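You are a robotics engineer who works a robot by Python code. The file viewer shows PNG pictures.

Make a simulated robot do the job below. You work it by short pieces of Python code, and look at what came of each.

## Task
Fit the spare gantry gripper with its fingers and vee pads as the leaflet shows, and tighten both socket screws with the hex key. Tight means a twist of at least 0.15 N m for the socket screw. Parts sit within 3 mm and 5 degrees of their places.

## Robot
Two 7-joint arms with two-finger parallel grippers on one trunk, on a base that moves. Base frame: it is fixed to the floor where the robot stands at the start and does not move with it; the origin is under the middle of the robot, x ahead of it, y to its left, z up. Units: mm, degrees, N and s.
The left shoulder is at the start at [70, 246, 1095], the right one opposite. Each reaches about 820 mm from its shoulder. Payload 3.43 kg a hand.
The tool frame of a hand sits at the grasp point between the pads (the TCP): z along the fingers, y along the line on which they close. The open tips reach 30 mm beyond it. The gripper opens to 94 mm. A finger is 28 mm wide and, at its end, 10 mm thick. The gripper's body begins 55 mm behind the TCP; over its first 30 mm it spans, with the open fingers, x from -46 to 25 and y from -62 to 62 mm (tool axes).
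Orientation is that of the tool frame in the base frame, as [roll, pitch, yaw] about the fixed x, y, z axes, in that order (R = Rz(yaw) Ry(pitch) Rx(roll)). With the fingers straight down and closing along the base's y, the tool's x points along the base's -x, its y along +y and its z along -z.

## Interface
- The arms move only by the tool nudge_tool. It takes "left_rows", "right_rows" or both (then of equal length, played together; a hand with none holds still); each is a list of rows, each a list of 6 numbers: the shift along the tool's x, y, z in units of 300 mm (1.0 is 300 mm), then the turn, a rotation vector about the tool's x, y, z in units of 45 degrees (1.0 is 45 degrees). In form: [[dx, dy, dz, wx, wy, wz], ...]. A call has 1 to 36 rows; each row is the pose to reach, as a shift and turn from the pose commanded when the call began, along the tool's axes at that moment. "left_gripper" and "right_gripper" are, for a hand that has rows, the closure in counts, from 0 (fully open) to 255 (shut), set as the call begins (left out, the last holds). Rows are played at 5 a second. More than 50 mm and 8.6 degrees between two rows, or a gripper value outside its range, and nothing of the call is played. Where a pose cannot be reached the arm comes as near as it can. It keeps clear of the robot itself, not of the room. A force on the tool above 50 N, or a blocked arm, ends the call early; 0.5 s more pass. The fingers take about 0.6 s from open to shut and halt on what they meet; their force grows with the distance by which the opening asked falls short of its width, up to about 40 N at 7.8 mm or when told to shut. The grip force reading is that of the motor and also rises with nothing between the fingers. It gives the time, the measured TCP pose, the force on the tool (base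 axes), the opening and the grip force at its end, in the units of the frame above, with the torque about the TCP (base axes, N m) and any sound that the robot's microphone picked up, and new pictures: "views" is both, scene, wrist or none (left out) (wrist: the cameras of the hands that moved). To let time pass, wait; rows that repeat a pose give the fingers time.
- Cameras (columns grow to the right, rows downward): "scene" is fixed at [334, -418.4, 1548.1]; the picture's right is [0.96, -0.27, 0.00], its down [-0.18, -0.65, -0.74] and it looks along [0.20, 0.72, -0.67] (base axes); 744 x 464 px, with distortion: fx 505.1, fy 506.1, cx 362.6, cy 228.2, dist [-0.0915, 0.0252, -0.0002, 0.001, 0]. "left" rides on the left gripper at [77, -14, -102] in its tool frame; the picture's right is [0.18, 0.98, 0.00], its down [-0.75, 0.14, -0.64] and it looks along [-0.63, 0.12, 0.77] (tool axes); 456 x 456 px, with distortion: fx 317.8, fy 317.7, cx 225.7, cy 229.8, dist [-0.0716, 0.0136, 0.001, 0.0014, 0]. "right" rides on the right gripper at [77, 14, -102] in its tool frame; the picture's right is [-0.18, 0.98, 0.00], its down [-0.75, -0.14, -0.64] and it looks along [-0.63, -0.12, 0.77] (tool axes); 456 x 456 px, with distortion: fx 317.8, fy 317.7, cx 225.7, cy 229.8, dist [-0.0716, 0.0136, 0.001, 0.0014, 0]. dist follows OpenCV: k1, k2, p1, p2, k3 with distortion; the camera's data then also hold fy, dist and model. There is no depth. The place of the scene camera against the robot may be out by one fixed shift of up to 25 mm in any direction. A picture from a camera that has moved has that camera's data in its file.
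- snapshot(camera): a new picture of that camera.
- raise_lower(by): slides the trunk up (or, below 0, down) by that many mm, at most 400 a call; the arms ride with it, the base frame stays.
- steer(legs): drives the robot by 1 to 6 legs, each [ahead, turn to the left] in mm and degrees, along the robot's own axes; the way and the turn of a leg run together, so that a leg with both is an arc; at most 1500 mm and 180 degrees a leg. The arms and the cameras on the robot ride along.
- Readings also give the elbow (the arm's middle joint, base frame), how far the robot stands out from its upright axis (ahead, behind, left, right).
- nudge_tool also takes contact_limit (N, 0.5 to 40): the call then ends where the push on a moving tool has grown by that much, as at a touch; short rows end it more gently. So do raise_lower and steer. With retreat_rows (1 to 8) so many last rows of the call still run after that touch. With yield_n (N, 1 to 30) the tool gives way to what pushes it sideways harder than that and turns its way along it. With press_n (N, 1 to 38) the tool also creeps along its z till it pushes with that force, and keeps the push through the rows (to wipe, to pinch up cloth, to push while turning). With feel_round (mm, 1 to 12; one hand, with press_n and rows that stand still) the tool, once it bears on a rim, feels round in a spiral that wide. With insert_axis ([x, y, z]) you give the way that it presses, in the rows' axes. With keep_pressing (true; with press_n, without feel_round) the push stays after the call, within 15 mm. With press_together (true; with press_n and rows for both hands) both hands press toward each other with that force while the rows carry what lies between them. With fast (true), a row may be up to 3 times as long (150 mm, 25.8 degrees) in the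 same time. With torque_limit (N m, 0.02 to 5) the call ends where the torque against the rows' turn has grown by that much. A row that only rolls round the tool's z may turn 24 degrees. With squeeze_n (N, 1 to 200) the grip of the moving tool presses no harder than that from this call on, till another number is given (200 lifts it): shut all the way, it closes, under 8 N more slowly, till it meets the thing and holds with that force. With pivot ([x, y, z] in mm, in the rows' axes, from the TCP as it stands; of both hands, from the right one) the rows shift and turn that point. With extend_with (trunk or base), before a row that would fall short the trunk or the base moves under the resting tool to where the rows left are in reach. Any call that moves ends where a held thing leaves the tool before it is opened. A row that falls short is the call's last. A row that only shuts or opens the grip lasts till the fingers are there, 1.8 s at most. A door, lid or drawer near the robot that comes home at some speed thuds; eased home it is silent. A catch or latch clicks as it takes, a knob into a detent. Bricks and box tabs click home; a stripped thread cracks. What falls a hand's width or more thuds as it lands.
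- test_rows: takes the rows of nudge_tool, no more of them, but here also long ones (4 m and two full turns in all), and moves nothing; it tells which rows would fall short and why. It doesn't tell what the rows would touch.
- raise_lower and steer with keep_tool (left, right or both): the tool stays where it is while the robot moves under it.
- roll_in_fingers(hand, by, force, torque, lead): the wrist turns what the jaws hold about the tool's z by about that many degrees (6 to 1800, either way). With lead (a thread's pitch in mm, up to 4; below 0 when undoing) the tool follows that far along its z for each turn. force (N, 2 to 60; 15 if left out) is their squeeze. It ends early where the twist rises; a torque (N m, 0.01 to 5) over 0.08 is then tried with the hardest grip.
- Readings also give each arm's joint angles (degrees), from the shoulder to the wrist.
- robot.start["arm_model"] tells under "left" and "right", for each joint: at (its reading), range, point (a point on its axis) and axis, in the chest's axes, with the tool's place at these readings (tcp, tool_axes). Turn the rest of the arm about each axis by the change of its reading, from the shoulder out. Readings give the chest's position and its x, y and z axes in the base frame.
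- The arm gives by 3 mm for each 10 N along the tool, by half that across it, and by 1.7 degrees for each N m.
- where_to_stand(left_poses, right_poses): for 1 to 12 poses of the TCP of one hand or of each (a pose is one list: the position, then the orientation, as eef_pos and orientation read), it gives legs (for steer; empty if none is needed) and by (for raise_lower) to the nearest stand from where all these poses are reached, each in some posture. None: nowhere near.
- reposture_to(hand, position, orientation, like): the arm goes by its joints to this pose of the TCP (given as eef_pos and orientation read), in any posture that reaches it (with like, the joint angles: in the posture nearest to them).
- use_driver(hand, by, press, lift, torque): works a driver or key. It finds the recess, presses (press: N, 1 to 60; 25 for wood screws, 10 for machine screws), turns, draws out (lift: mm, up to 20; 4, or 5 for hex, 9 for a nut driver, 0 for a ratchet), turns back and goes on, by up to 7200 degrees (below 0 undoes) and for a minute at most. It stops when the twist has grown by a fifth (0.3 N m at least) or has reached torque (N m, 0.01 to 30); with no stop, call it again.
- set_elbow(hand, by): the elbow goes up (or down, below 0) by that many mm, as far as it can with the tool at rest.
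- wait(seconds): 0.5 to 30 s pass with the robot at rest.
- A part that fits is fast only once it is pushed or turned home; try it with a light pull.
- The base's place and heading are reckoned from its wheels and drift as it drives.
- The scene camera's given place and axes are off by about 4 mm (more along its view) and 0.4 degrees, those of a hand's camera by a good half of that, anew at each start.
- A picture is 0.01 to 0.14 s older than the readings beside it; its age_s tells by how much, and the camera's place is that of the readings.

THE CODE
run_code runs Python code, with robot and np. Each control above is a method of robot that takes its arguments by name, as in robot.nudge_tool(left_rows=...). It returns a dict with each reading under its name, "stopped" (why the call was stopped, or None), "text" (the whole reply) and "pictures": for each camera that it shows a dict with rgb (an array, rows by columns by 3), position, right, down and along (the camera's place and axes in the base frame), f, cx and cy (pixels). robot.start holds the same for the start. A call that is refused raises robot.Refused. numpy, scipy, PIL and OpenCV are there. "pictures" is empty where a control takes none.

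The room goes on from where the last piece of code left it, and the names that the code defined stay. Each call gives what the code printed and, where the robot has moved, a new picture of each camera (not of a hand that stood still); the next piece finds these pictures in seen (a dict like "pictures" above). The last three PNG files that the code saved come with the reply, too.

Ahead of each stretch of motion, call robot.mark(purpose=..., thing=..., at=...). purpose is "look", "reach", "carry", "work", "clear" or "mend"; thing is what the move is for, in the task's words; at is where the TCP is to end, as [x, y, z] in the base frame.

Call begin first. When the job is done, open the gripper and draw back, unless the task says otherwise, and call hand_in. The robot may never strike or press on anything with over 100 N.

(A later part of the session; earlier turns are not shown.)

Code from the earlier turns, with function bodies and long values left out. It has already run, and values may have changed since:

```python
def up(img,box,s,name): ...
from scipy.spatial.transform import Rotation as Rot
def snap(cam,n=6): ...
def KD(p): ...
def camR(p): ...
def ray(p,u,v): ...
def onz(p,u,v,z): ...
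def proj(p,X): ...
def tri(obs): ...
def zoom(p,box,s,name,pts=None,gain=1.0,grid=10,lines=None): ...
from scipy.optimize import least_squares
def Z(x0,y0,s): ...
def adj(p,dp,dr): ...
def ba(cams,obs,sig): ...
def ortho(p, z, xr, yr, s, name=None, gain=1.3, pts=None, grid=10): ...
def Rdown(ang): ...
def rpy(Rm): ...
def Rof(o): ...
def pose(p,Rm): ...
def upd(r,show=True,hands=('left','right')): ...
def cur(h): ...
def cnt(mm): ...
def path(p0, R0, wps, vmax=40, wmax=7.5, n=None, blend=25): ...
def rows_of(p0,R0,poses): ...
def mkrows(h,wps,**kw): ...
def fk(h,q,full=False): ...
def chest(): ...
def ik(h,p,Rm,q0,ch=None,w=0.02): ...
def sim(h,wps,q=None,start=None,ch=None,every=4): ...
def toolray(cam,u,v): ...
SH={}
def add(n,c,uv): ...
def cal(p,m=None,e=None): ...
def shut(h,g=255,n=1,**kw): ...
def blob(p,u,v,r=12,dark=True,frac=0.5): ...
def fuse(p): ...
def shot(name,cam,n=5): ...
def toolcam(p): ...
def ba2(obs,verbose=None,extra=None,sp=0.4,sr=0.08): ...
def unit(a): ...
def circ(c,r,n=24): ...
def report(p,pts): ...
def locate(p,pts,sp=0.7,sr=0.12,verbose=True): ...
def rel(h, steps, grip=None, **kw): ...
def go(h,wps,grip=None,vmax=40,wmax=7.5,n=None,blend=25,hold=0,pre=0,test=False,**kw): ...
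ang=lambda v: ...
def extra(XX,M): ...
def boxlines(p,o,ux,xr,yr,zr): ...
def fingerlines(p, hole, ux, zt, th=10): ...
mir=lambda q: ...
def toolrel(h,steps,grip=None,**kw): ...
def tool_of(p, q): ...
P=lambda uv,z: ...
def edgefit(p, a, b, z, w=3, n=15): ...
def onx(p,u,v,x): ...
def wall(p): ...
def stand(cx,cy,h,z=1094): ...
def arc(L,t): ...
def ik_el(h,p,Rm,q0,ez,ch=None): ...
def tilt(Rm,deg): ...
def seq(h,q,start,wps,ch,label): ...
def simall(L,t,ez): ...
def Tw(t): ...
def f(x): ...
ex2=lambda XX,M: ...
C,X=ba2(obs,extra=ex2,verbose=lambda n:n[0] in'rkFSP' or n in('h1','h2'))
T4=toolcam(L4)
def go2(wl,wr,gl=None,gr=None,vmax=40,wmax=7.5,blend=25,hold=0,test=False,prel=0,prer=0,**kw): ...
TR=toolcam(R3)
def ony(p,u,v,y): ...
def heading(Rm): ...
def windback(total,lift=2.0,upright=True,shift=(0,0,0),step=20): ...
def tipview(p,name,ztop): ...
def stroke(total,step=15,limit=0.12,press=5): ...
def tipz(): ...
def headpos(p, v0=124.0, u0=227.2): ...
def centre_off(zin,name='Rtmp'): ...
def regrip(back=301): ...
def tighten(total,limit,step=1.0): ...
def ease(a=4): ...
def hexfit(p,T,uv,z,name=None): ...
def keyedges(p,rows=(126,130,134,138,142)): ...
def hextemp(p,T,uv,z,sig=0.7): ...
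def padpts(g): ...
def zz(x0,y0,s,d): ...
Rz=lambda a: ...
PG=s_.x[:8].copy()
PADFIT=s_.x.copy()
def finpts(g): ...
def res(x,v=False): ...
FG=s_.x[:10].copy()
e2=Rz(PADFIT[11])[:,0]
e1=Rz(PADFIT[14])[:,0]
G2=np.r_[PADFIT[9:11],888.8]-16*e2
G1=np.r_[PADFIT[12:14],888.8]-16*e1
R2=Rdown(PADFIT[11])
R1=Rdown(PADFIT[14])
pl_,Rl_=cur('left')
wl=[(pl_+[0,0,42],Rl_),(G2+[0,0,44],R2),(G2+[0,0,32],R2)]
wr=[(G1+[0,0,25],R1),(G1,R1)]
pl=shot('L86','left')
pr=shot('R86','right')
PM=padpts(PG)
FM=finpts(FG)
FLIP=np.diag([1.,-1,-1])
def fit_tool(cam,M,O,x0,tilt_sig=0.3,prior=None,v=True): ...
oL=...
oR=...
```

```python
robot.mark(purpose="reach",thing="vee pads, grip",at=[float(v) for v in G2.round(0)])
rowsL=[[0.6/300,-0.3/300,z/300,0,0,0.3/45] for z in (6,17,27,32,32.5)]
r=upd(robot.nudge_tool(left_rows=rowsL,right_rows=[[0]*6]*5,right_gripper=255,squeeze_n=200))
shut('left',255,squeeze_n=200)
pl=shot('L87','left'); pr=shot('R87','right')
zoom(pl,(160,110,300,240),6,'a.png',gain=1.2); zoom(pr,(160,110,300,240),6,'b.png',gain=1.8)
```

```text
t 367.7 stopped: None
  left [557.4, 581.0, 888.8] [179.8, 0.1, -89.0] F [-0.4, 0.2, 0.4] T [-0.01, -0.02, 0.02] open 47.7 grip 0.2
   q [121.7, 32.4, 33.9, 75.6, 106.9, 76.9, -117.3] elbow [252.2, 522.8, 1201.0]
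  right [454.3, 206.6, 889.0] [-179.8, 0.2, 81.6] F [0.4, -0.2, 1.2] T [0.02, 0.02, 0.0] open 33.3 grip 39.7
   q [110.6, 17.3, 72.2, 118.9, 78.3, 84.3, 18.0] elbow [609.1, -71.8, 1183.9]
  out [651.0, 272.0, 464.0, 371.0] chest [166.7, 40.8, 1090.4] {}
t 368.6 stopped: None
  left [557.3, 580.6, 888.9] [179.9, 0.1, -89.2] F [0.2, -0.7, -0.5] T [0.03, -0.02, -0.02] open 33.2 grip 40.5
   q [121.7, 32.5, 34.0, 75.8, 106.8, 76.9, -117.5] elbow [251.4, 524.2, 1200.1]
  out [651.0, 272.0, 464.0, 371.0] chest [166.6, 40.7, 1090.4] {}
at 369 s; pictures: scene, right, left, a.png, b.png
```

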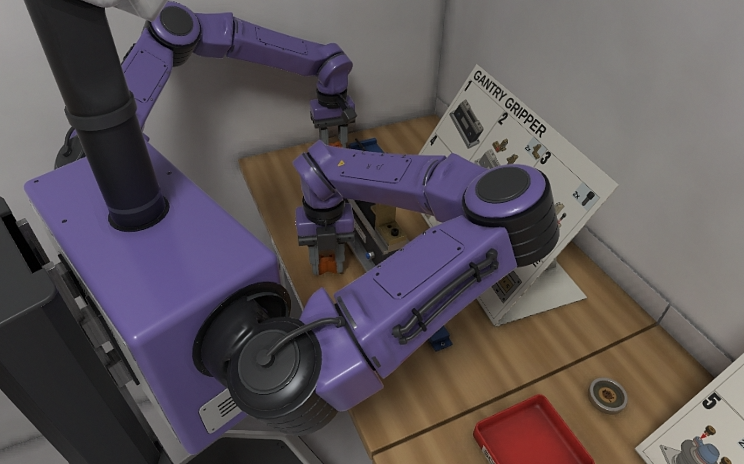

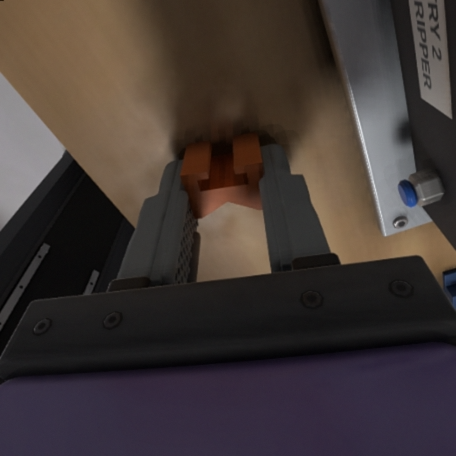

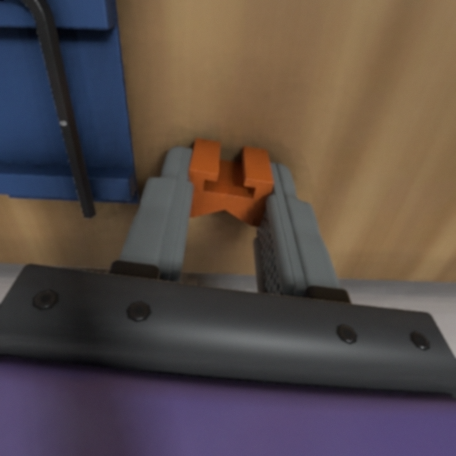

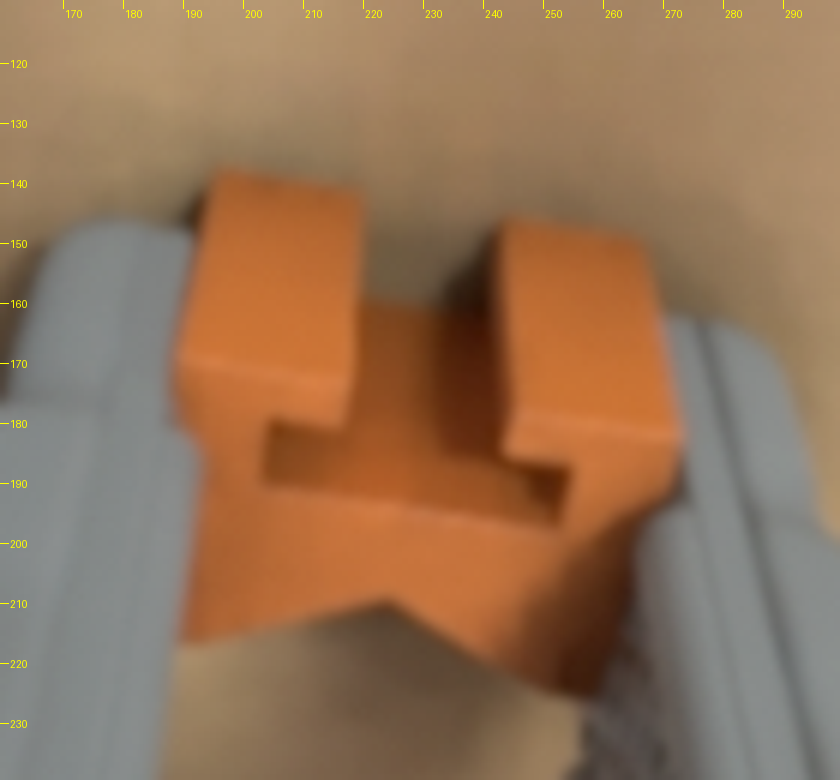

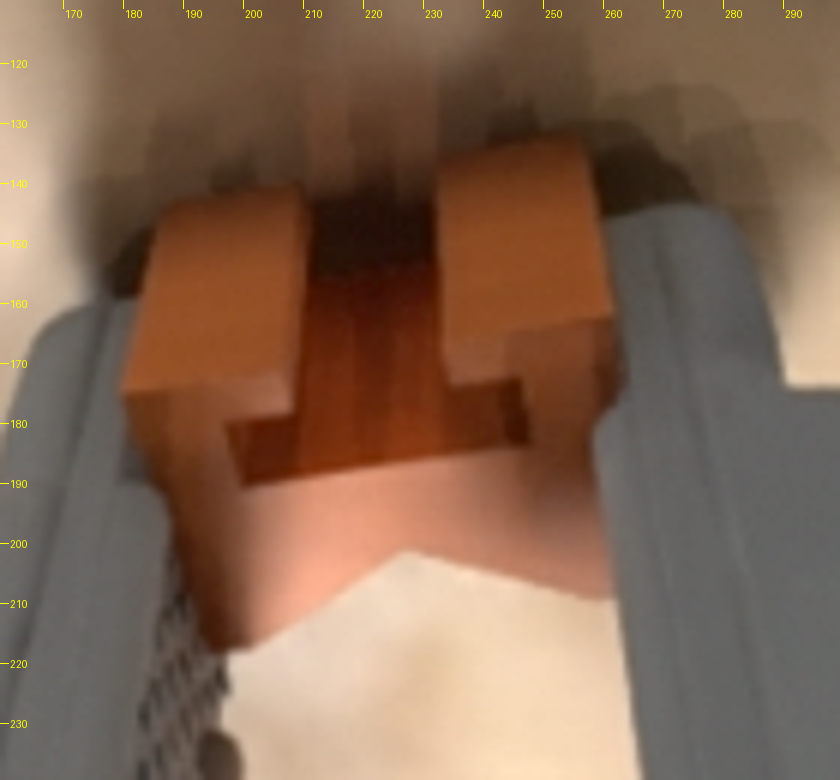

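```python
oL=zz(160,110,6,dict(A=(177,352),lL=(354,378),lR=(513,405),B=(686,434),iL=(345,428),iR=(501,455),LB=(270,418),LF=(260,485),RB=(574,466),RF=(558,530),V=(388,599),A_b=(215,166),lL_b=(366,191),lR_b=(503,213),B_b=(648,238)))
oR=zz(160,110,6,dict(A=(121,393),lL=(290,368),lR=(444,343),B=(614,316),iL=(296,413),iR=(451,386),LB=(225,423),LF=(242,489),RB=(523,377),RF=(531,445),V=(408,550),A_b=(163,205),lL_b=(305,184),lR_b=(437,155),B_b=(583,133)))
xL=fit_tool(T4,PM,oL,[16,0,10],prior=(10.4,0.7)); xR=fit_tool(TR,PM,oR,[16,0,10],prior=(10.4,0.7))
UF=np.array([552.3,312.8,989.6]); hF=98.0; RF_=Rdown(hF)
def padpose(U,Rm,x,gap=0.4,above=0):  # TCP that puts the pad's bottom 'above' mm over the upright's top
    return U-Rm@np.array([x[0]+gap,x[1],x[2]+30+above])
HF=padpose(UF,RF_,xR,above=7); print(HF)
robot.mark(purpose="carry",thing="vee pad, onto the far finger's rail",at=[float(v) for v in padpose(UF,RF_,xR,above=-30).round(0)])
p_,R_=cur('right')
wr=[(p_+[0,0,60],R_),(np.array([470,235,1040.]),Rdown(88)),(HF+[-25,-12,22],Rdown(96)),(HF+[0,0,16],RF_),(HF,RF_)]
for a,b in path(p_,R_,wr,vmax=34,blend=18): print((a+b@[16,0,40]).round(0),end=' ')
print()
r=go('right',wr,vmax=34,blend=18,hold=2)
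pr=shot('R88','right'); zoom(pr,(160,80,300,220),7,'a.png',gain=1.6,grid=5)
```

```text
[15.79 -0.02 10.   -0.67 -0.09 -0.62] sd [0.21 0.07 0.34 0.17 0.19 0.26] rms 0.26
[16.46  0.22 10.86 -0.12  0.3   0.29] sd [0.21 0.07 0.36 0.18 0.19 0.26] rms 0.31
[ 554.43239229  296.07273394 1037.46054109]
[456. 222. 864.] [456. 222. 889.] [458. 225. 918.] [462. 234. 946.] [467. 243. 974.] [474. 254. 998.] [ 494.  271. 1008.] [ 515.  289. 1015.] [ 538.  305. 1017.] [ 550.  311. 1006.] [552. 312. 997.] 
t 371.3 stopped: None
  right [554.9, 294.7, 1037.2] [179.7, -0.2, 98.0] F [-0.4, 0.1, -0.9] T [0.01, -0.03, 0.0] open 33.3 grip 39.8
   q [121.0, 8.4, 76.4, 82.9, 88.7, 104.0, -33.2] elbow [571.1, -40.6, 1234.7]
  out [651.0, 272.0, 465.0, 327.0] chest [166.7, 40.8, 1090.4] {}
at 371 s; pictures: scene, right, a.png
```

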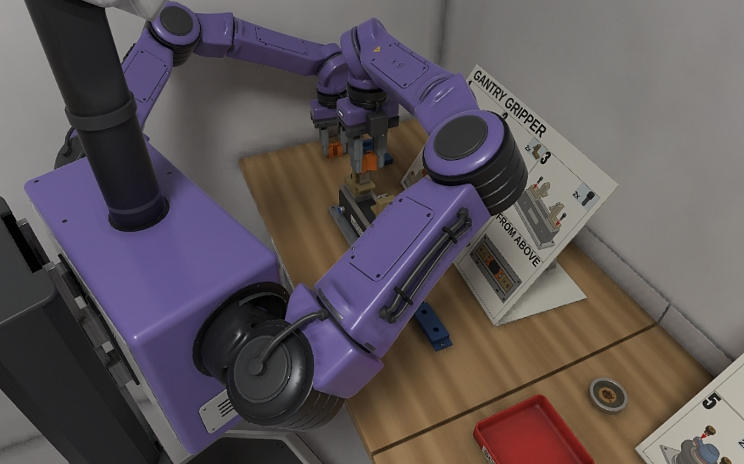

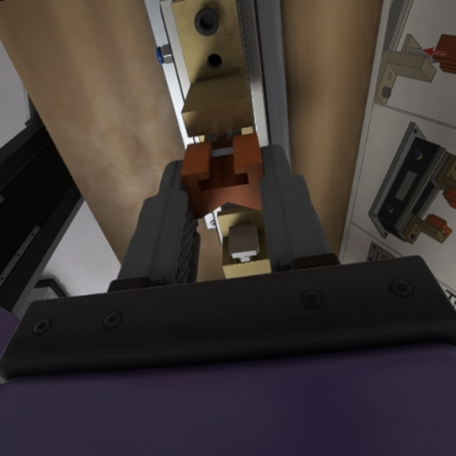

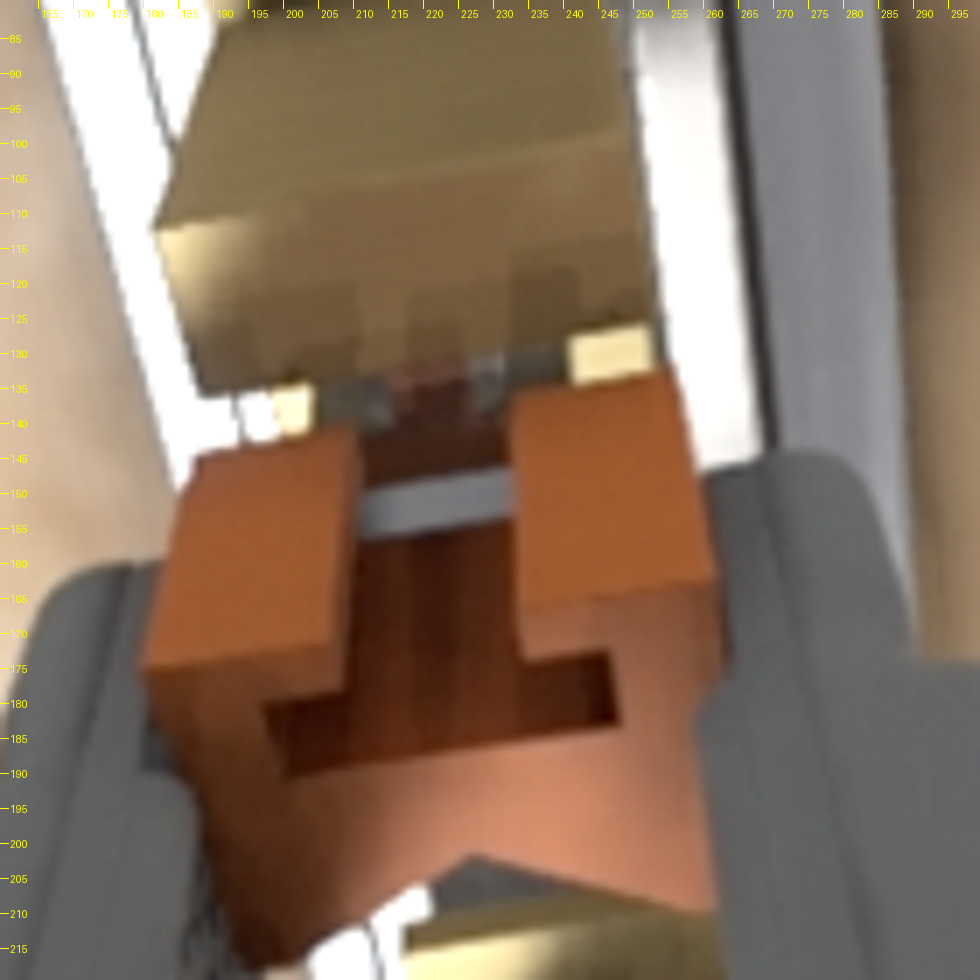

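```python
def toolpts(M,x,ks): return x[:3]+(Rot.from_rotvec(np.radians(x[3:])).as_matrix()@FLIP@np.array([M[k] for k in ks]).T).T
def lines_of(cam,M,x,E): return [tuple(map(tuple,proj(cam,toolpts(M,x,e)))) for e in E]
EF=[('UiL','UiR'),('UoL','UoR'),('UiL','UoL'),('UiR','UoR'),('HiL','HiR'),('HoL','HoR'),('NL','N0L'),('NR','N0R')]
EP=[('A','lL'),('lR','B'),('A_b','lL_b'),('lR_b','B_b'),('A','A_b'),('B','B_b'),('lL','lL_b'),('lR','lR_b'),('LF','RF'),('LF_b','RF_b')]
oF=zz(160,80,7,dict(UoL=(155,231),UoR=(640,128),UiL=(198,397),UiR=(660,322)))
pr=SH['R88']; zg=pr['tcp'][2]-989.6
xF=fit_tool(TR,FM,oF,[17,0,48],prior=(zg,0.7)); xF0=fit_tool(TR,FM,oF,[17,0,48])
oR=zz(160,80,7,dict(A=(141,668),lL=(343,639),lR=(520,609),B=(718,577),iL=(346,690),iR=(527,660),LB=(262,704),LF=(284,780),RB=(612,650),RF=(620,727),V=(476,853),A_b=(195,457),lL_b=(358,428),lR_b=(511,396),B_b=(675,367)))
xR=fit_tool(TR,PM,oR,[16,0,10],prior=(10.4,0.7))
print('pad bottom back centre',toolpts(PM,xR,['lL_b','lR_b']).mean(0).round(2),'upright',xF[:3].round(2),zg)
zoom(pr,(170,85,275,190),9,'a.png',gain=1.7,grid=5,lines=lines_of(TR,FM,xF,EF)+lines_of(TR,PM,xR,EP))
zoom(pr,(170,85,275,190),9,'b.png',gain=2.2,grid=5)
s=shot('S88','scene'); zoom(s,(335,135,405,205),12,'c.png',gain=1.6,grid=5)
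```

```text
[17.25  0.15 46.89  0.1   0.12 -0.01] sd [0.21 0.11 0.53 0.3  0.3  0.33] rms 0.78
[17.65  0.25 45.75  0.07  0.12 -0.03] sd [0.3  0.12 0.82 0.3  0.3  0.33] rms 0.75
[16.24  0.23 11.28 -0.01 -0.11  0.13] sd [0.21 0.07 0.37 0.18 0.19 0.26] rms 0.38
pad bottom back centre [16.18  0.24 40.95] upright [17.25  0.15 46.89] 47.717018798278446
at 371 s; pictures: a.png, b.png, c.png
```

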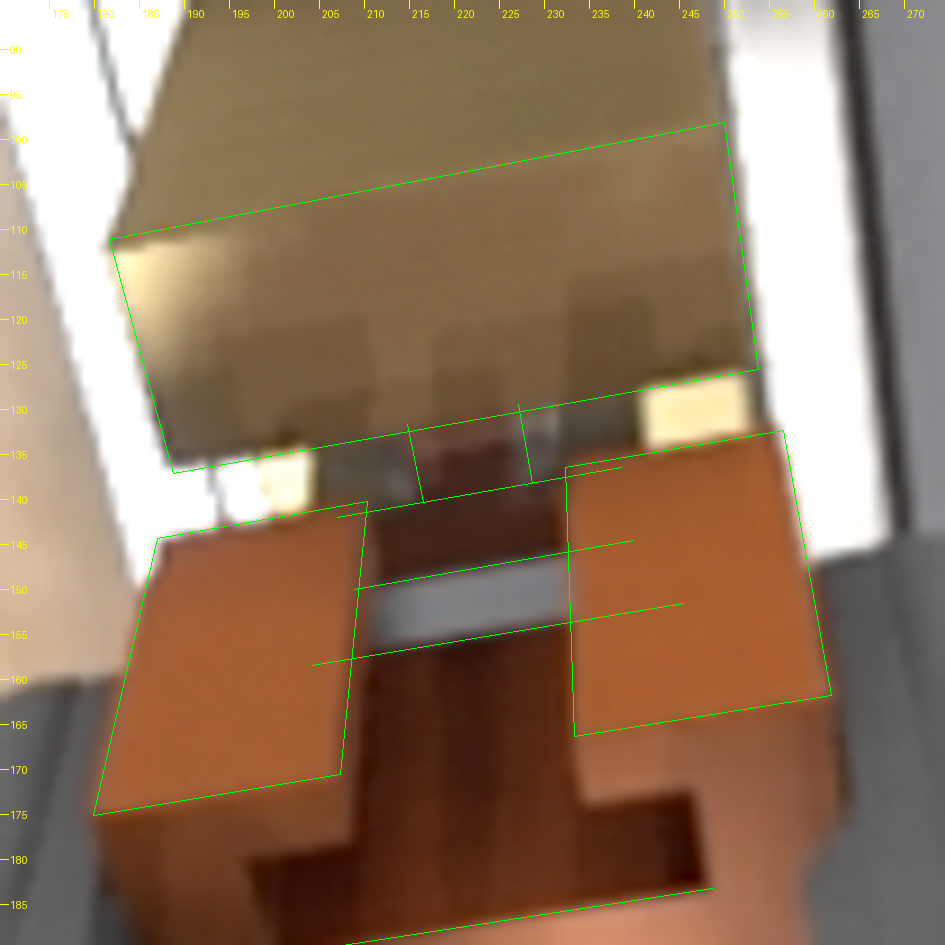

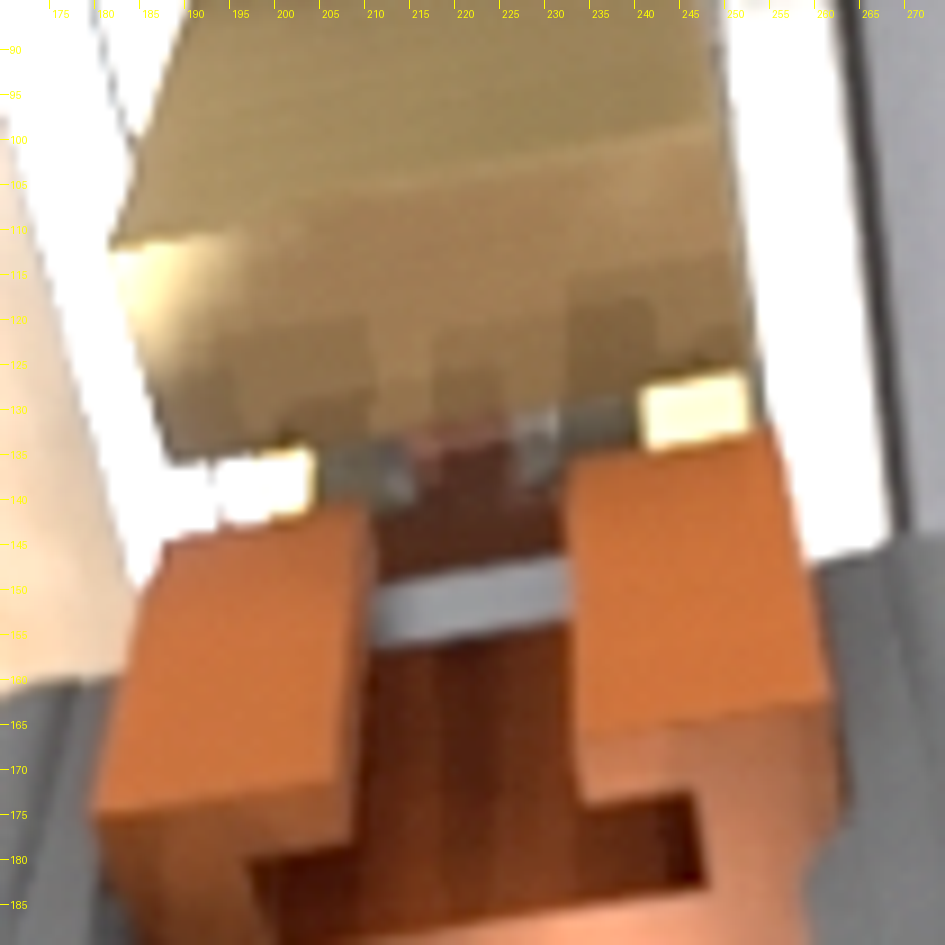

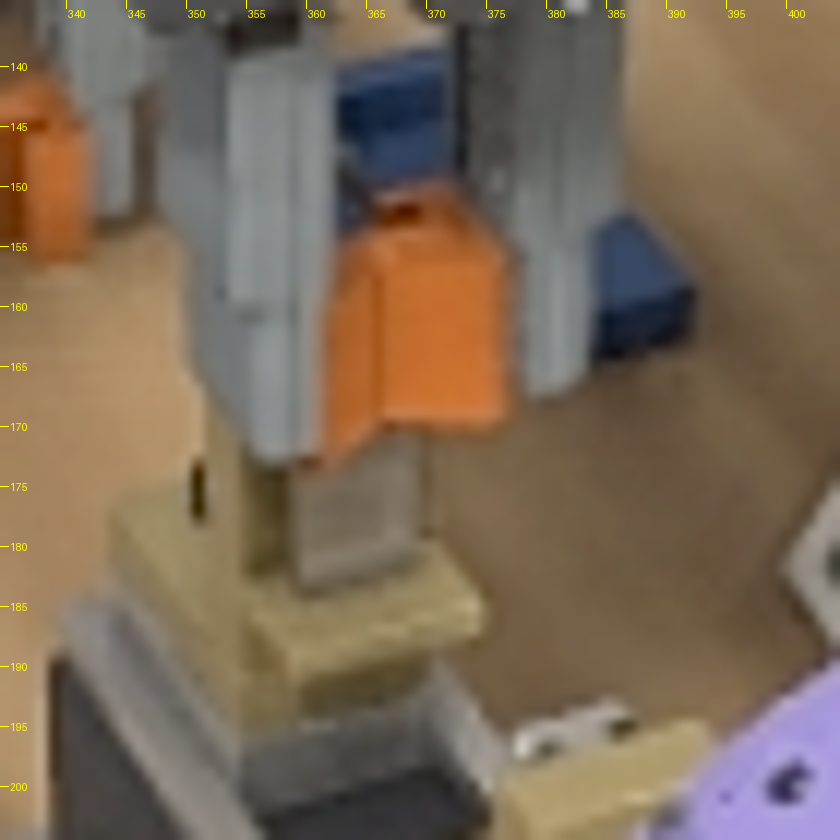

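```python
zs=pr['tcp'][2]
r=toolrel('right',[[0.45,0,z] for z in (1,3,5,7,9,11,13,16,20,24,28,31,33.5,35.5,37,38.5,40)],contact_limit=5)
pr=shot('R89','right'); print('went down',zs-pr['tcp'][2])
zoom(pr,(170,85,275,200),9,'a.png',gain=2.0,grid=5)
```

```text
t 373.2 stopped: stopped in row 7 (right hand): the force on the tool changed by as much as was asked; the commanded pose now lies on the row's line, as far along as the tool got
  right [554.4, 296.7, 1030.8] [179.8, -0.2, 97.9] F [0.4, 0.4, 0.8] T [0.0, 0.03, 0.01] open 33.3 grip 39.8
   q [120.3, 8.3, 76.3, 83.3, 88.5, 103.3, -32.5] elbow [575.1, -38.8, 1229.3]
  out [651.0, 272.0, 464.0, 327.0] chest [166.6, 40.7, 1090.3] {}
went down 6.511644177626522
at 373 s; pictures: scene, right, a.png
```

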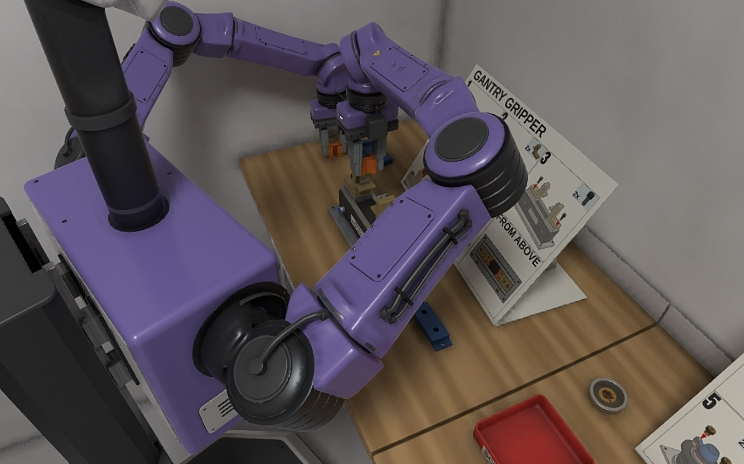

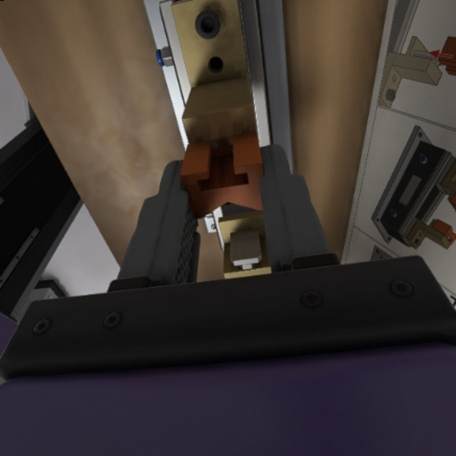

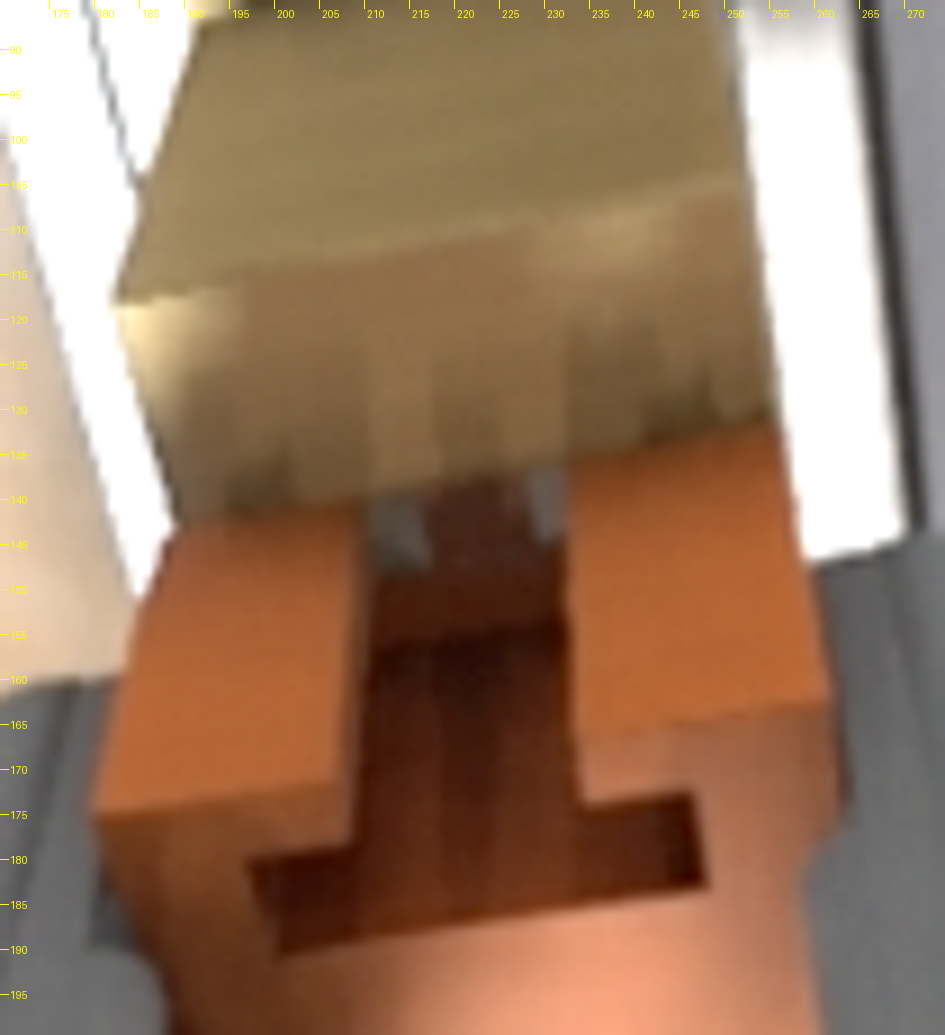

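```python
rows=[[x/300,y/300,0,0,0,0] for x,y in ((-0.1,0.1),(-0.3,0.2),(-0.5,0.3),(-0.7,0.4),(-0.85,0.4),(-1.0,0.4),(-1.0,0.4),(-1.0,0.4),(-1.0,0.4),(-1.0,0.4))]
r=upd(robot.nudge_tool(right_rows=rows,press_n=4),hands=('right',))
pr=shot('R90','right'); print('went down',zs-pr['tcp'][2])
zoom(pr,(170,85,275,200),9,'a.png',gain=2.0,grid=5)
```

```text
t 375.7 stopped: None
  right [555.3, 293.8, 1026.3] [179.8, -0.1, 98.0] F [0.0, 0.5, -0.5] T [0.0, 0.0, 0.01] open 33.3 grip 40.1
   q [120.1, 8.7, 76.2, 84.0, 88.3, 102.9, -32.1] elbow [576.0, -37.7, 1229.0]
  out [651.0, 272.0, 464.0, 328.0] chest [166.7, 40.8, 1090.4] {}
went down 10.129194291638669
at 376 s; pictures: scene, right, a.png
```

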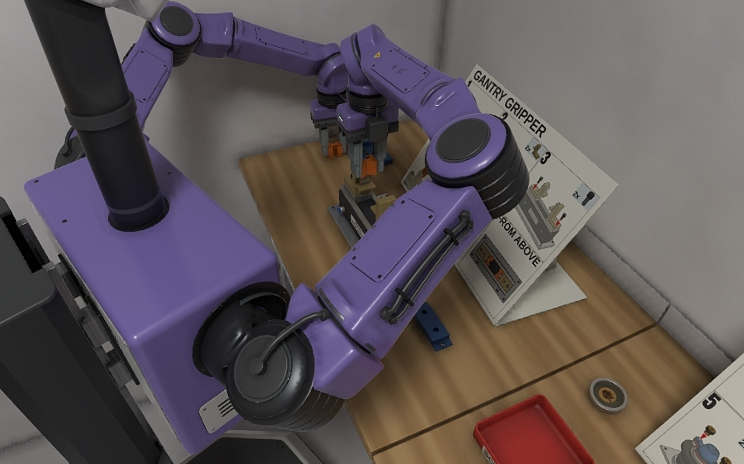

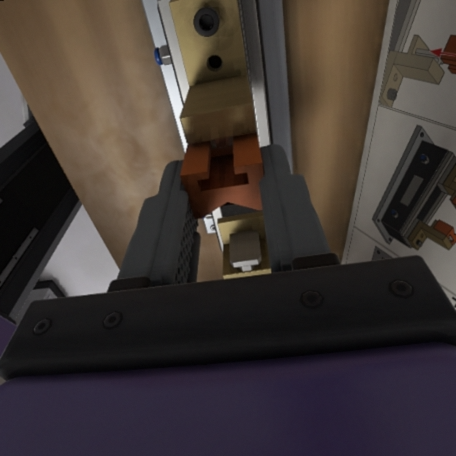

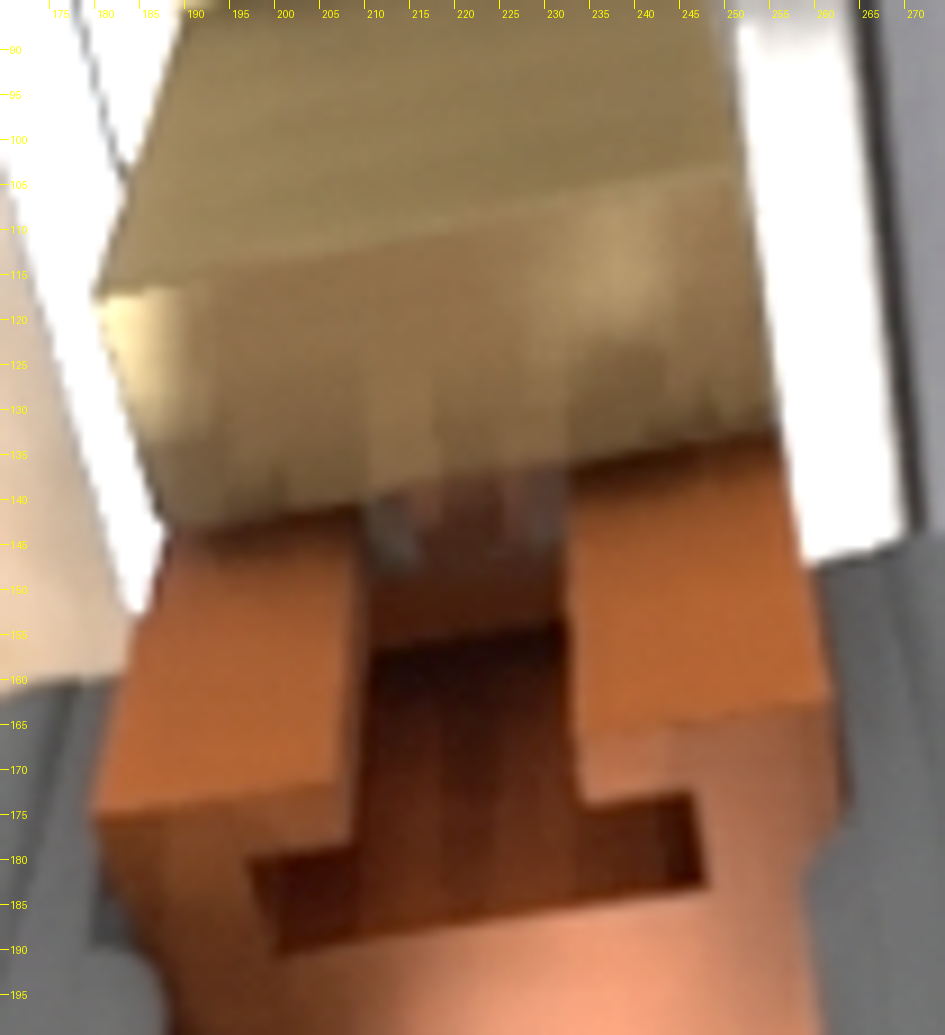

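```python
oF=zz(170,85,9,dict(UoL=(95,297),UoR=(748,160),UiL=(168,535),UiR=(780,430)))
xF=fit_tool(TR,FM,oF,[17,0,38],prior=(46.9-10.5,0.5))
print('gap',xF[0]-xR[0],'depth in',xR[2]+30-xF[2])
assert xF[0]-xR[0]<2.0
left=FG[7]-(xR[2]+29.7-xF[2]); print('left to go',left)
r=toolrel('right',[[0.2,0,z] for z in (1.5,4,7,11,15,19,22,24,25.5,27,28.5,30)],contact_limit=8)
pr=shot('R91','right'); print('went down',zs-pr['tcp'][2])
zoom(pr,(165,95,280,220),8,'a.png',gain=2.0,grid=5)
s=shot('S91','scene'); zoom(s,(335,140,405,210),12,'c.png',gain=1.6,grid=5)
```

```text
[18.16  0.91 36.57 -0.03 -0.02 -0.57] sd [0.18 0.1  0.41 0.3  0.3  0.32] rms 0.42
gap 1.922540892620468 depth in 4.707708694682559
left to go 25.427636019738614
t 378.3 stopped: None
  right [556.2, 295.8, 1001.4] [179.8, -0.2, 98.0] F [1.1, 0.0, 5.2] T [-0.05, 0.06, -0.01] open 33.3 grip 40.0
   q [117.4, 8.9, 75.3, 85.6, 87.1, 99.7, -29.6] elbow [583.3, -37.6, 1215.4]
  out [651.0, 272.0, 464.0, 329.0] chest [166.4, 40.5, 1090.6] {}
went down 36.861849591398595
at 378 s; pictures: scene, right, a.png, c.png
```

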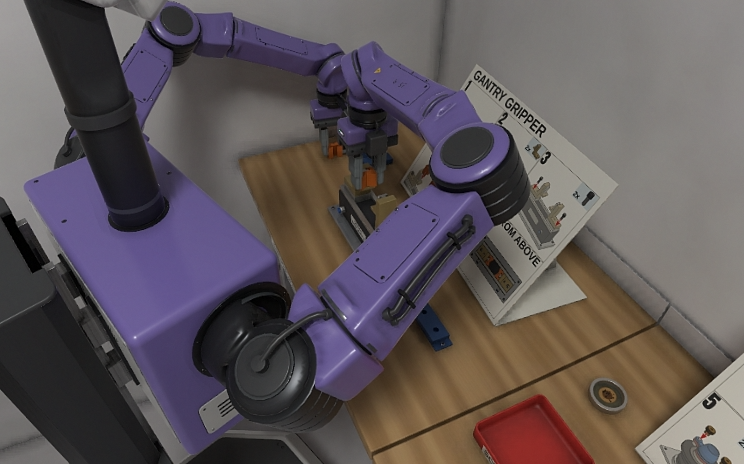

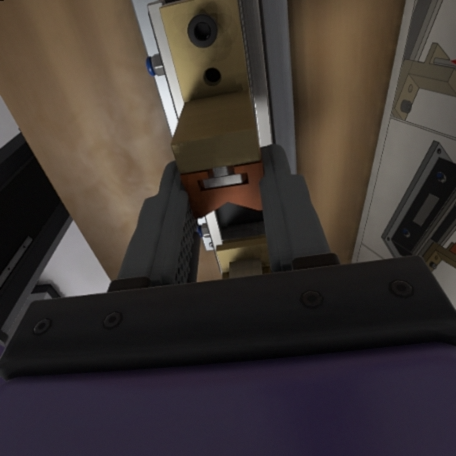

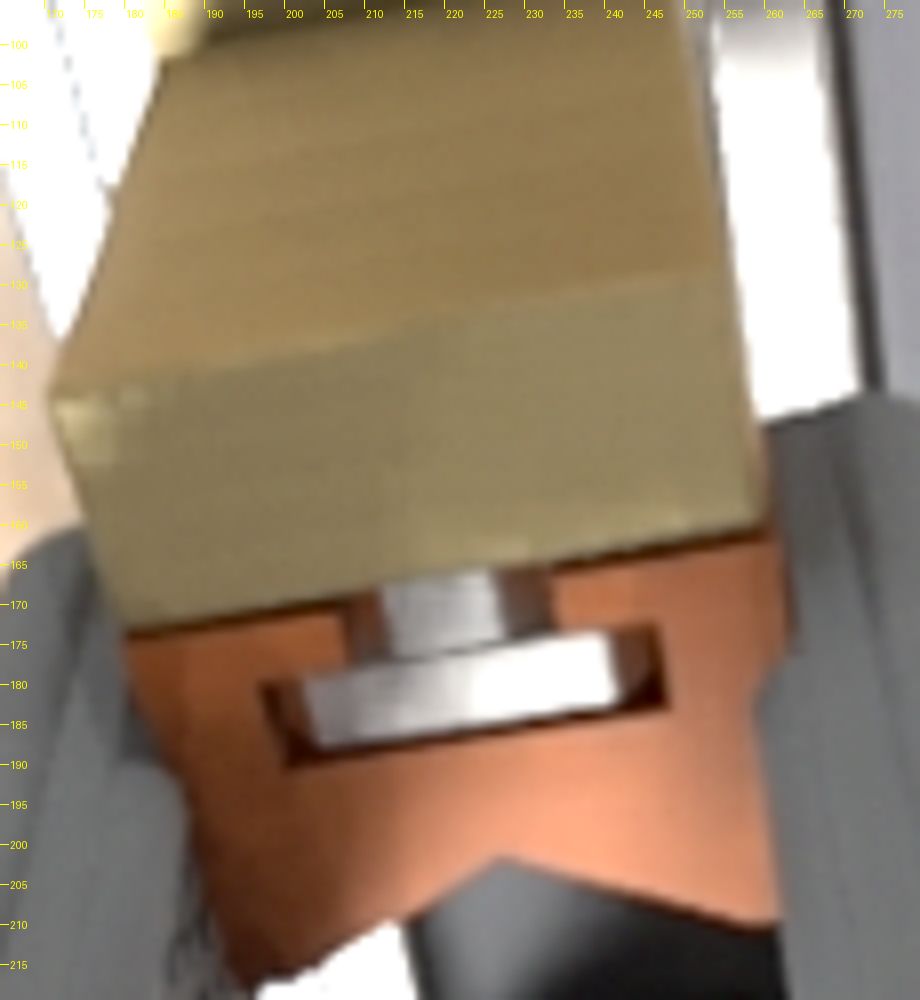

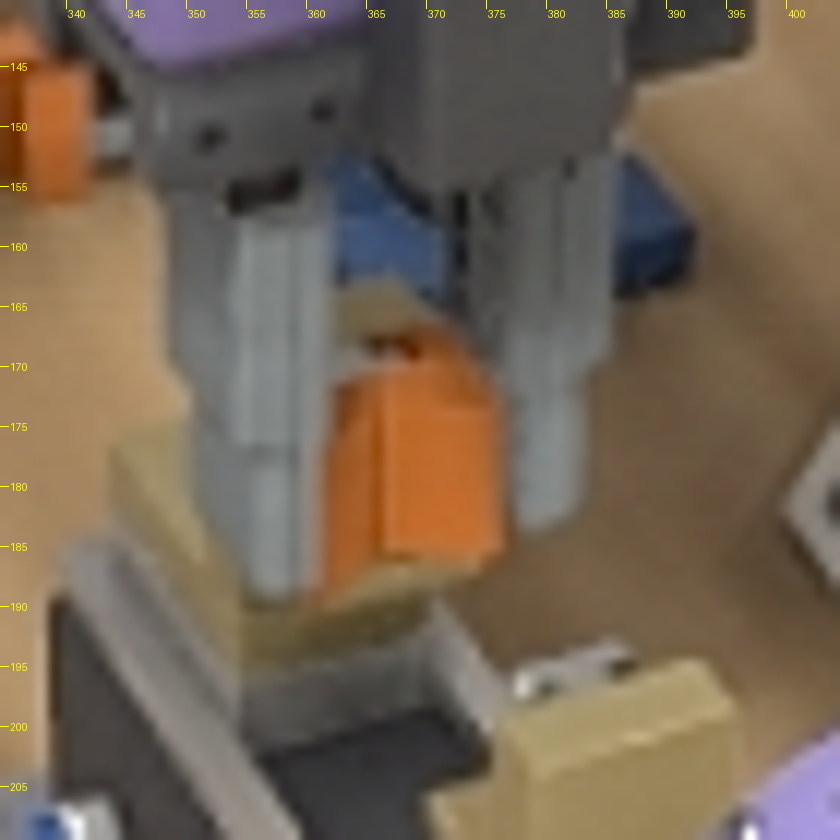

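```python
print([l for l in r['text'].split('\n') if 'sound' in l.lower() or 'click' in l.lower()])
robot.mark(purpose="work",thing="vee pad, press home on the far finger",at=[556,296,1001])
r=upd(robot.nudge_tool(right_rows=[[0]*6]*4,press_n=14),hands=('right',))
print([l for l in r['text'].split('\n') if 'sound' in l.lower() or 'click' in l.lower() or 'mean' in l])
pr=shot('R92','right')
zoom(pr,(165,95,280,220),8,'a.png',gain=2.0,grid=5)
```

```text
[]
t 379.3 stopped: None
  right [556.2, 295.7, 1001.4] [179.9, -0.4, 97.9] F [1.2, -0.1, 13.4] T [-0.06, 0.07, -0.01] open 33.3 grip 40.0
   q [117.3, 9.0, 75.4, 85.6, 87.1, 99.6, -29.5] elbow [583.3, -37.6, 1215.4]
  out [650.0, 272.0, 464.0, 330.0] chest [165.7, 40.3, 1091.3] {}
['left_mean force: [0.22, -0.2, 0.06]', 'right_mean force: [1.45, -0.49, 11.59]']
at 379 s; pictures: scene, a.png
```

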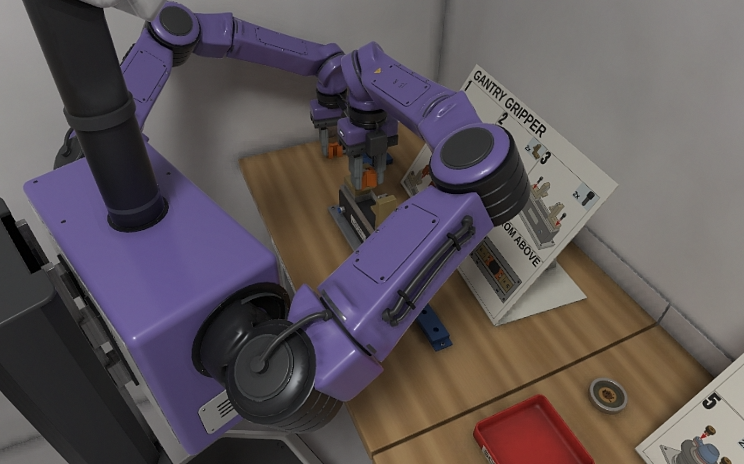

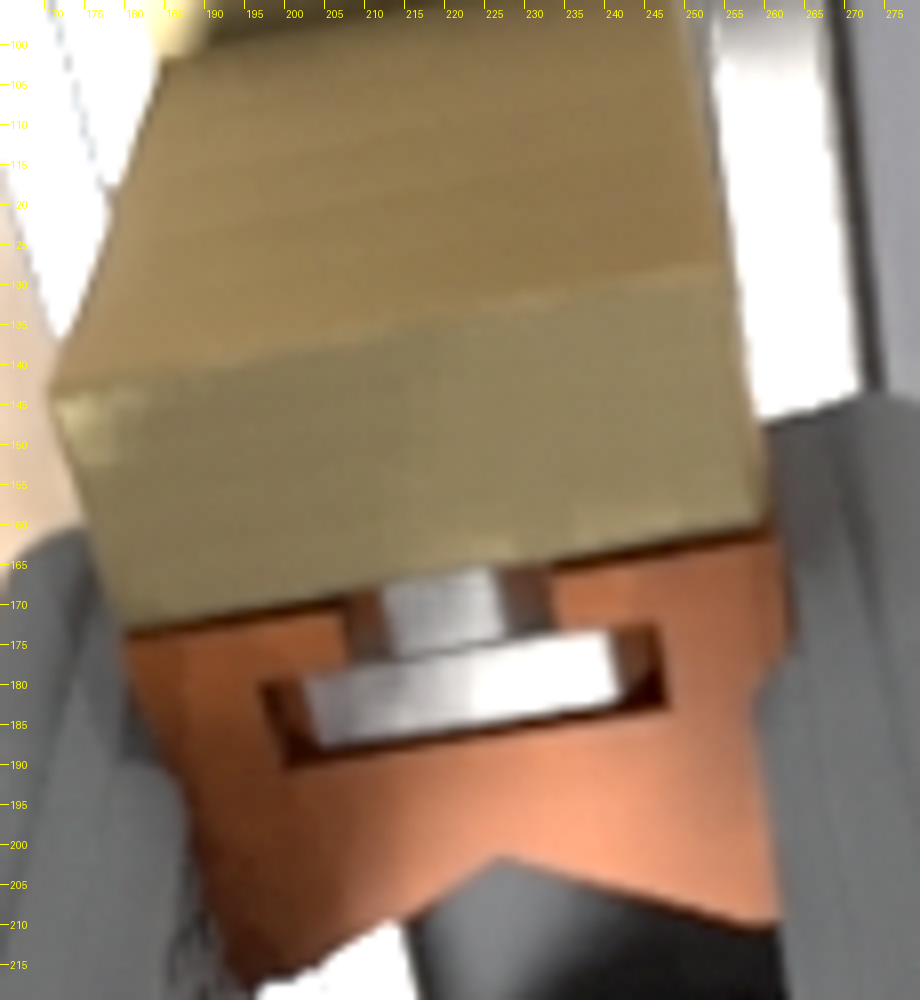

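```python
UN=np.array([565.3,221.4,990.0]); hN=-81.4; RN_=Rdown(hN)
HN=padpose(UN,RN_,xL,gap=0.7,above=6); print(HN)
pr_,Rr_=cur('right'); pl_,Rl_=cur('left')
PARK=np.array([555,-70,1090.])
wr=[(pr_+[0,0,30],Rr_),(pr_+[0,0,75],Rr_),(np.array([556,120,1090.]),Rdown(92)),(PARK,Rdown(85))]
wl=[(pl_+[0,0,70],Rl_),(np.array([559,520,1055.]),Rdown(-86)),(HN+[-3,30,28],RN_),(HN+[0,0,14],RN_),(HN,RN_)]
sim('right',wr,every=2); sim('left',wl,every=3)
n=max(len(mkrows('left',wl,vmax=36,blend=18))+3,len(mkrows('right',wr,vmax=36,blend=18))+3)
A=path(pl_,Rl_,wl,vmax=36,blend=18,n=n-3); B=path(pr_,Rr_,wr,vmax=36,blend=18,n=n-3)
for (a,Ra),(b,Rb) in zip(A,B): print((a+Ra@[16,0,40]).round(0),b.round(0),round(a[1]-b[1]))
go2(wl,wr,test=True,prel=3,prer=3,vmax=36,blend=18)
```

```text
[ 562.81856515  237.70355015 1035.99740287]
0 [ 556.  296. 1019.] [119.   9.  76.  84.  88. 102. -31.] 0.0 elbow [ 578.  -40. 1226.]
2 [ 556.  284. 1074.] [125.  10.  77.  82.  90. 108. -36.] 0.0 elbow [ 567.  -52. 1251.]
4 [ 556.  216. 1083.] [128.  23.  78.  98.  90. 109. -32.] 0.0 elbow [ 579. -119. 1258.]
6 [ 556.  145. 1088.] [132.  36.  77. 110.  90. 111. -31.] 0.0 elbow [ 579. -189. 1254.]
8 [ 556.   74. 1090.] [137.  50.  75. 121.  88. 116. -33.] 0.0 elbow [ 566. -259. 1238.]
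10 [ 555.    3. 1090.] [144.  65.  72. 130.  83. 124. -39.] 0.0 elbow [ 542. -324. 1205.]
12 [ 555.  -58. 1090.] [151.  79.  68. 135.  73. 138. -51.] 0.0 elbow [ 516. -369. 1160.]
13 [ 555.  -70. 1090.] [152.  81.  67. 135.  69. 143. -55.] 0.0 elbow [ 511. -376. 1148.]
0 [557. 581. 906.] [ 123.   32.   34.   75.  107.   79. -119.] 0.0 elbow [ 248.  520. 1211.]
3 [ 558.  554. 1001.] [ 134.   30.   34.   77.  107.   90. -120.] 0.0 elbow [ 233.  501. 1254.]
6 [ 559.  475. 1057.] [ 142.   26.   38.   83.  110.   95. -110.] 0.0 elbow [ 226.  474. 1288.]
9 [ 559.  367. 1060.] [144.  20.  46.  91. 114.  91. -94.] 0.0 elbow [ 237.  444. 1306.]
12 [ 561.  260. 1059.] [144.  10.  53.  93. 119.  89. -79.] 0.0 elbow [ 264.  401. 1316.]
14 [ 563.  238. 1036.] [142.   8.  54.  93. 119.  85. -74.] 0.0 elbow [ 277.  392. 1310.]
[558. 565. 865.] [ 556.  296. 1017.] 286
[558. 565. 894.] [ 556.  296. 1043.] 286
[558. 560. 926.] [ 556.  292. 1070.] 283
[559. 543. 954.] [ 556.  268. 1079.] 290
[559. 525. 983.] [ 556.  237. 1081.] 303
[ 560.  505. 1009.] [ 556.  207. 1083.] 315
[ 560.  475. 1016.] [ 556.  176. 1086.] 315
[ 561.  442. 1017.] [ 556.  146. 1088.] 312
[ 561.  408. 1018.] [ 556.  115. 1090.] 309
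[ 561.  375. 1020.] [ 556.   84. 1090.] 306
[ 561.  341. 1021.] [ 556.   54. 1090.] 303
[ 562.  308. 1022.] [ 555.   23. 1090.] 301
[ 562.  275. 1023.] [ 555.   -7. 1090.] 298
[ 563.  242. 1019.] [ 555.  -38. 1090.] 296
[ 565.  225. 1006.] [ 555.  -59. 1090.] 300
[565. 222. 996.] [ 555.  -70. 1090.] 308
19 every row is in reach
at 379 s; pictures: scene
```

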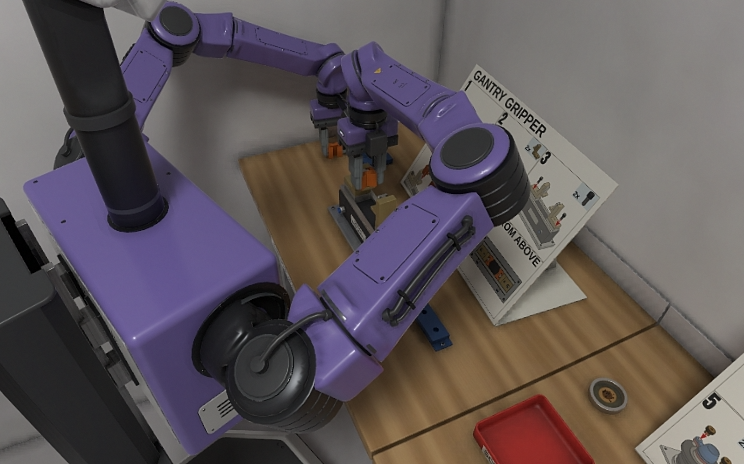

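```python
PARK=np.array([530,-10,1040.])
wr=[(pr_+[0,0,30],Rr_),(pr_+[0,0,72],Rr_),(np.array([548,140,1075.]),Rdown(70)),(PARK,Rdown(40))]
sim('right',wr,every=3)
n=max(len(mkrows('left',wl,vmax=36,blend=18))+3,len(mkrows('right',wr,vmax=36,blend=18))+3)
A=path(pl_,Rl_,wl,vmax=36,blend=18,n=n-3); B=path(pr_,Rr_,wr,vmax=36,blend=18,n=n-3)
sep=[np.linalg.norm((a+Ra@[77,-14,-102])-(b+Rb@[77,14,-102])) for (a,Ra),(b,Rb) in zip(A,B)]; print(np.round(sep))
assert min(sep)>115
t=go2(wl,wr,test=True,prel=3,prer=3,vmax=36,blend=18); assert 'every row' in t['text']
robot.mark(purpose="carry",thing="second vee pad, onto the near finger's rail (right hand lets go and clears)",at=[float(v) for v in padpose(UN,RN_,xL,above=-30).round(0)])
r=go2(wl,wr,gr=cnt(52),prel=3,prer=3,vmax=36,blend=18,hold=2)
pl=shot('L93','left'); zoom(pl,(170,85,300,220),7,'a.png',gain=1.3,grid=5)
```

```text
0 [ 556.  296. 1020.] [119.   9.  76.  84.  88. 102. -31.] 0.0 elbow [ 577.  -40. 1226.]
3 [ 553.  243. 1074.] [126.  18.  78.  93.  90. 108. -24.] 0.0 elbow [ 577.  -93. 1254.]
6 [ 547.  132. 1072.] [131.  39.  77. 115.  89. 109.  -3.] 0.0 elbow [ 582. -202. 1246.]
9 [ 534.   27. 1049.] [136.  62.  74. 135.  85. 114.  13.] 0.0 elbow [ 558. -306. 1202.]
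11 [ 530.  -10. 1040.] [139.  71.  72. 140.  81. 119.  16.] 0.0 elbow [ 540. -341. 1175.]
[172. 168. 161. 150. 146. 148. 145. 140. 136. 132. 129. 126. 124. 123. 128. 135.]
19 every row is in reach
t 384.8 stopped: None
  left [562.9, 238.1, 1035.6] [-179.9, -0.1, -81.5] F [0.6, 0.7, 0.9] T [-0.02, -0.01, -0.01] open 33.2 grip 40.0
   q [142.4, 7.9, 54.5, 93.8, 119.4, 84.9, -74.6] elbow [276.1, 391.5, 1311.1]
  right [529.3, -8.5, 1033.8] [179.6, 0.0, 40.1] F [0.1, 0.3, -0.3] T [-0.01, -0.01, 0.03] open 51.8 grip 0.0
   q [140.0, 70.8, 70.6, 141.0, 81.6, 118.3, 16.7] elbow [540.9, -339.8, 1173.5]
  out [501.0, 272.0, 331.0, 576.0] chest [165.8, 40.8, 1088.8] {}
at 385 s; pictures: scene, right, left, a.png
```

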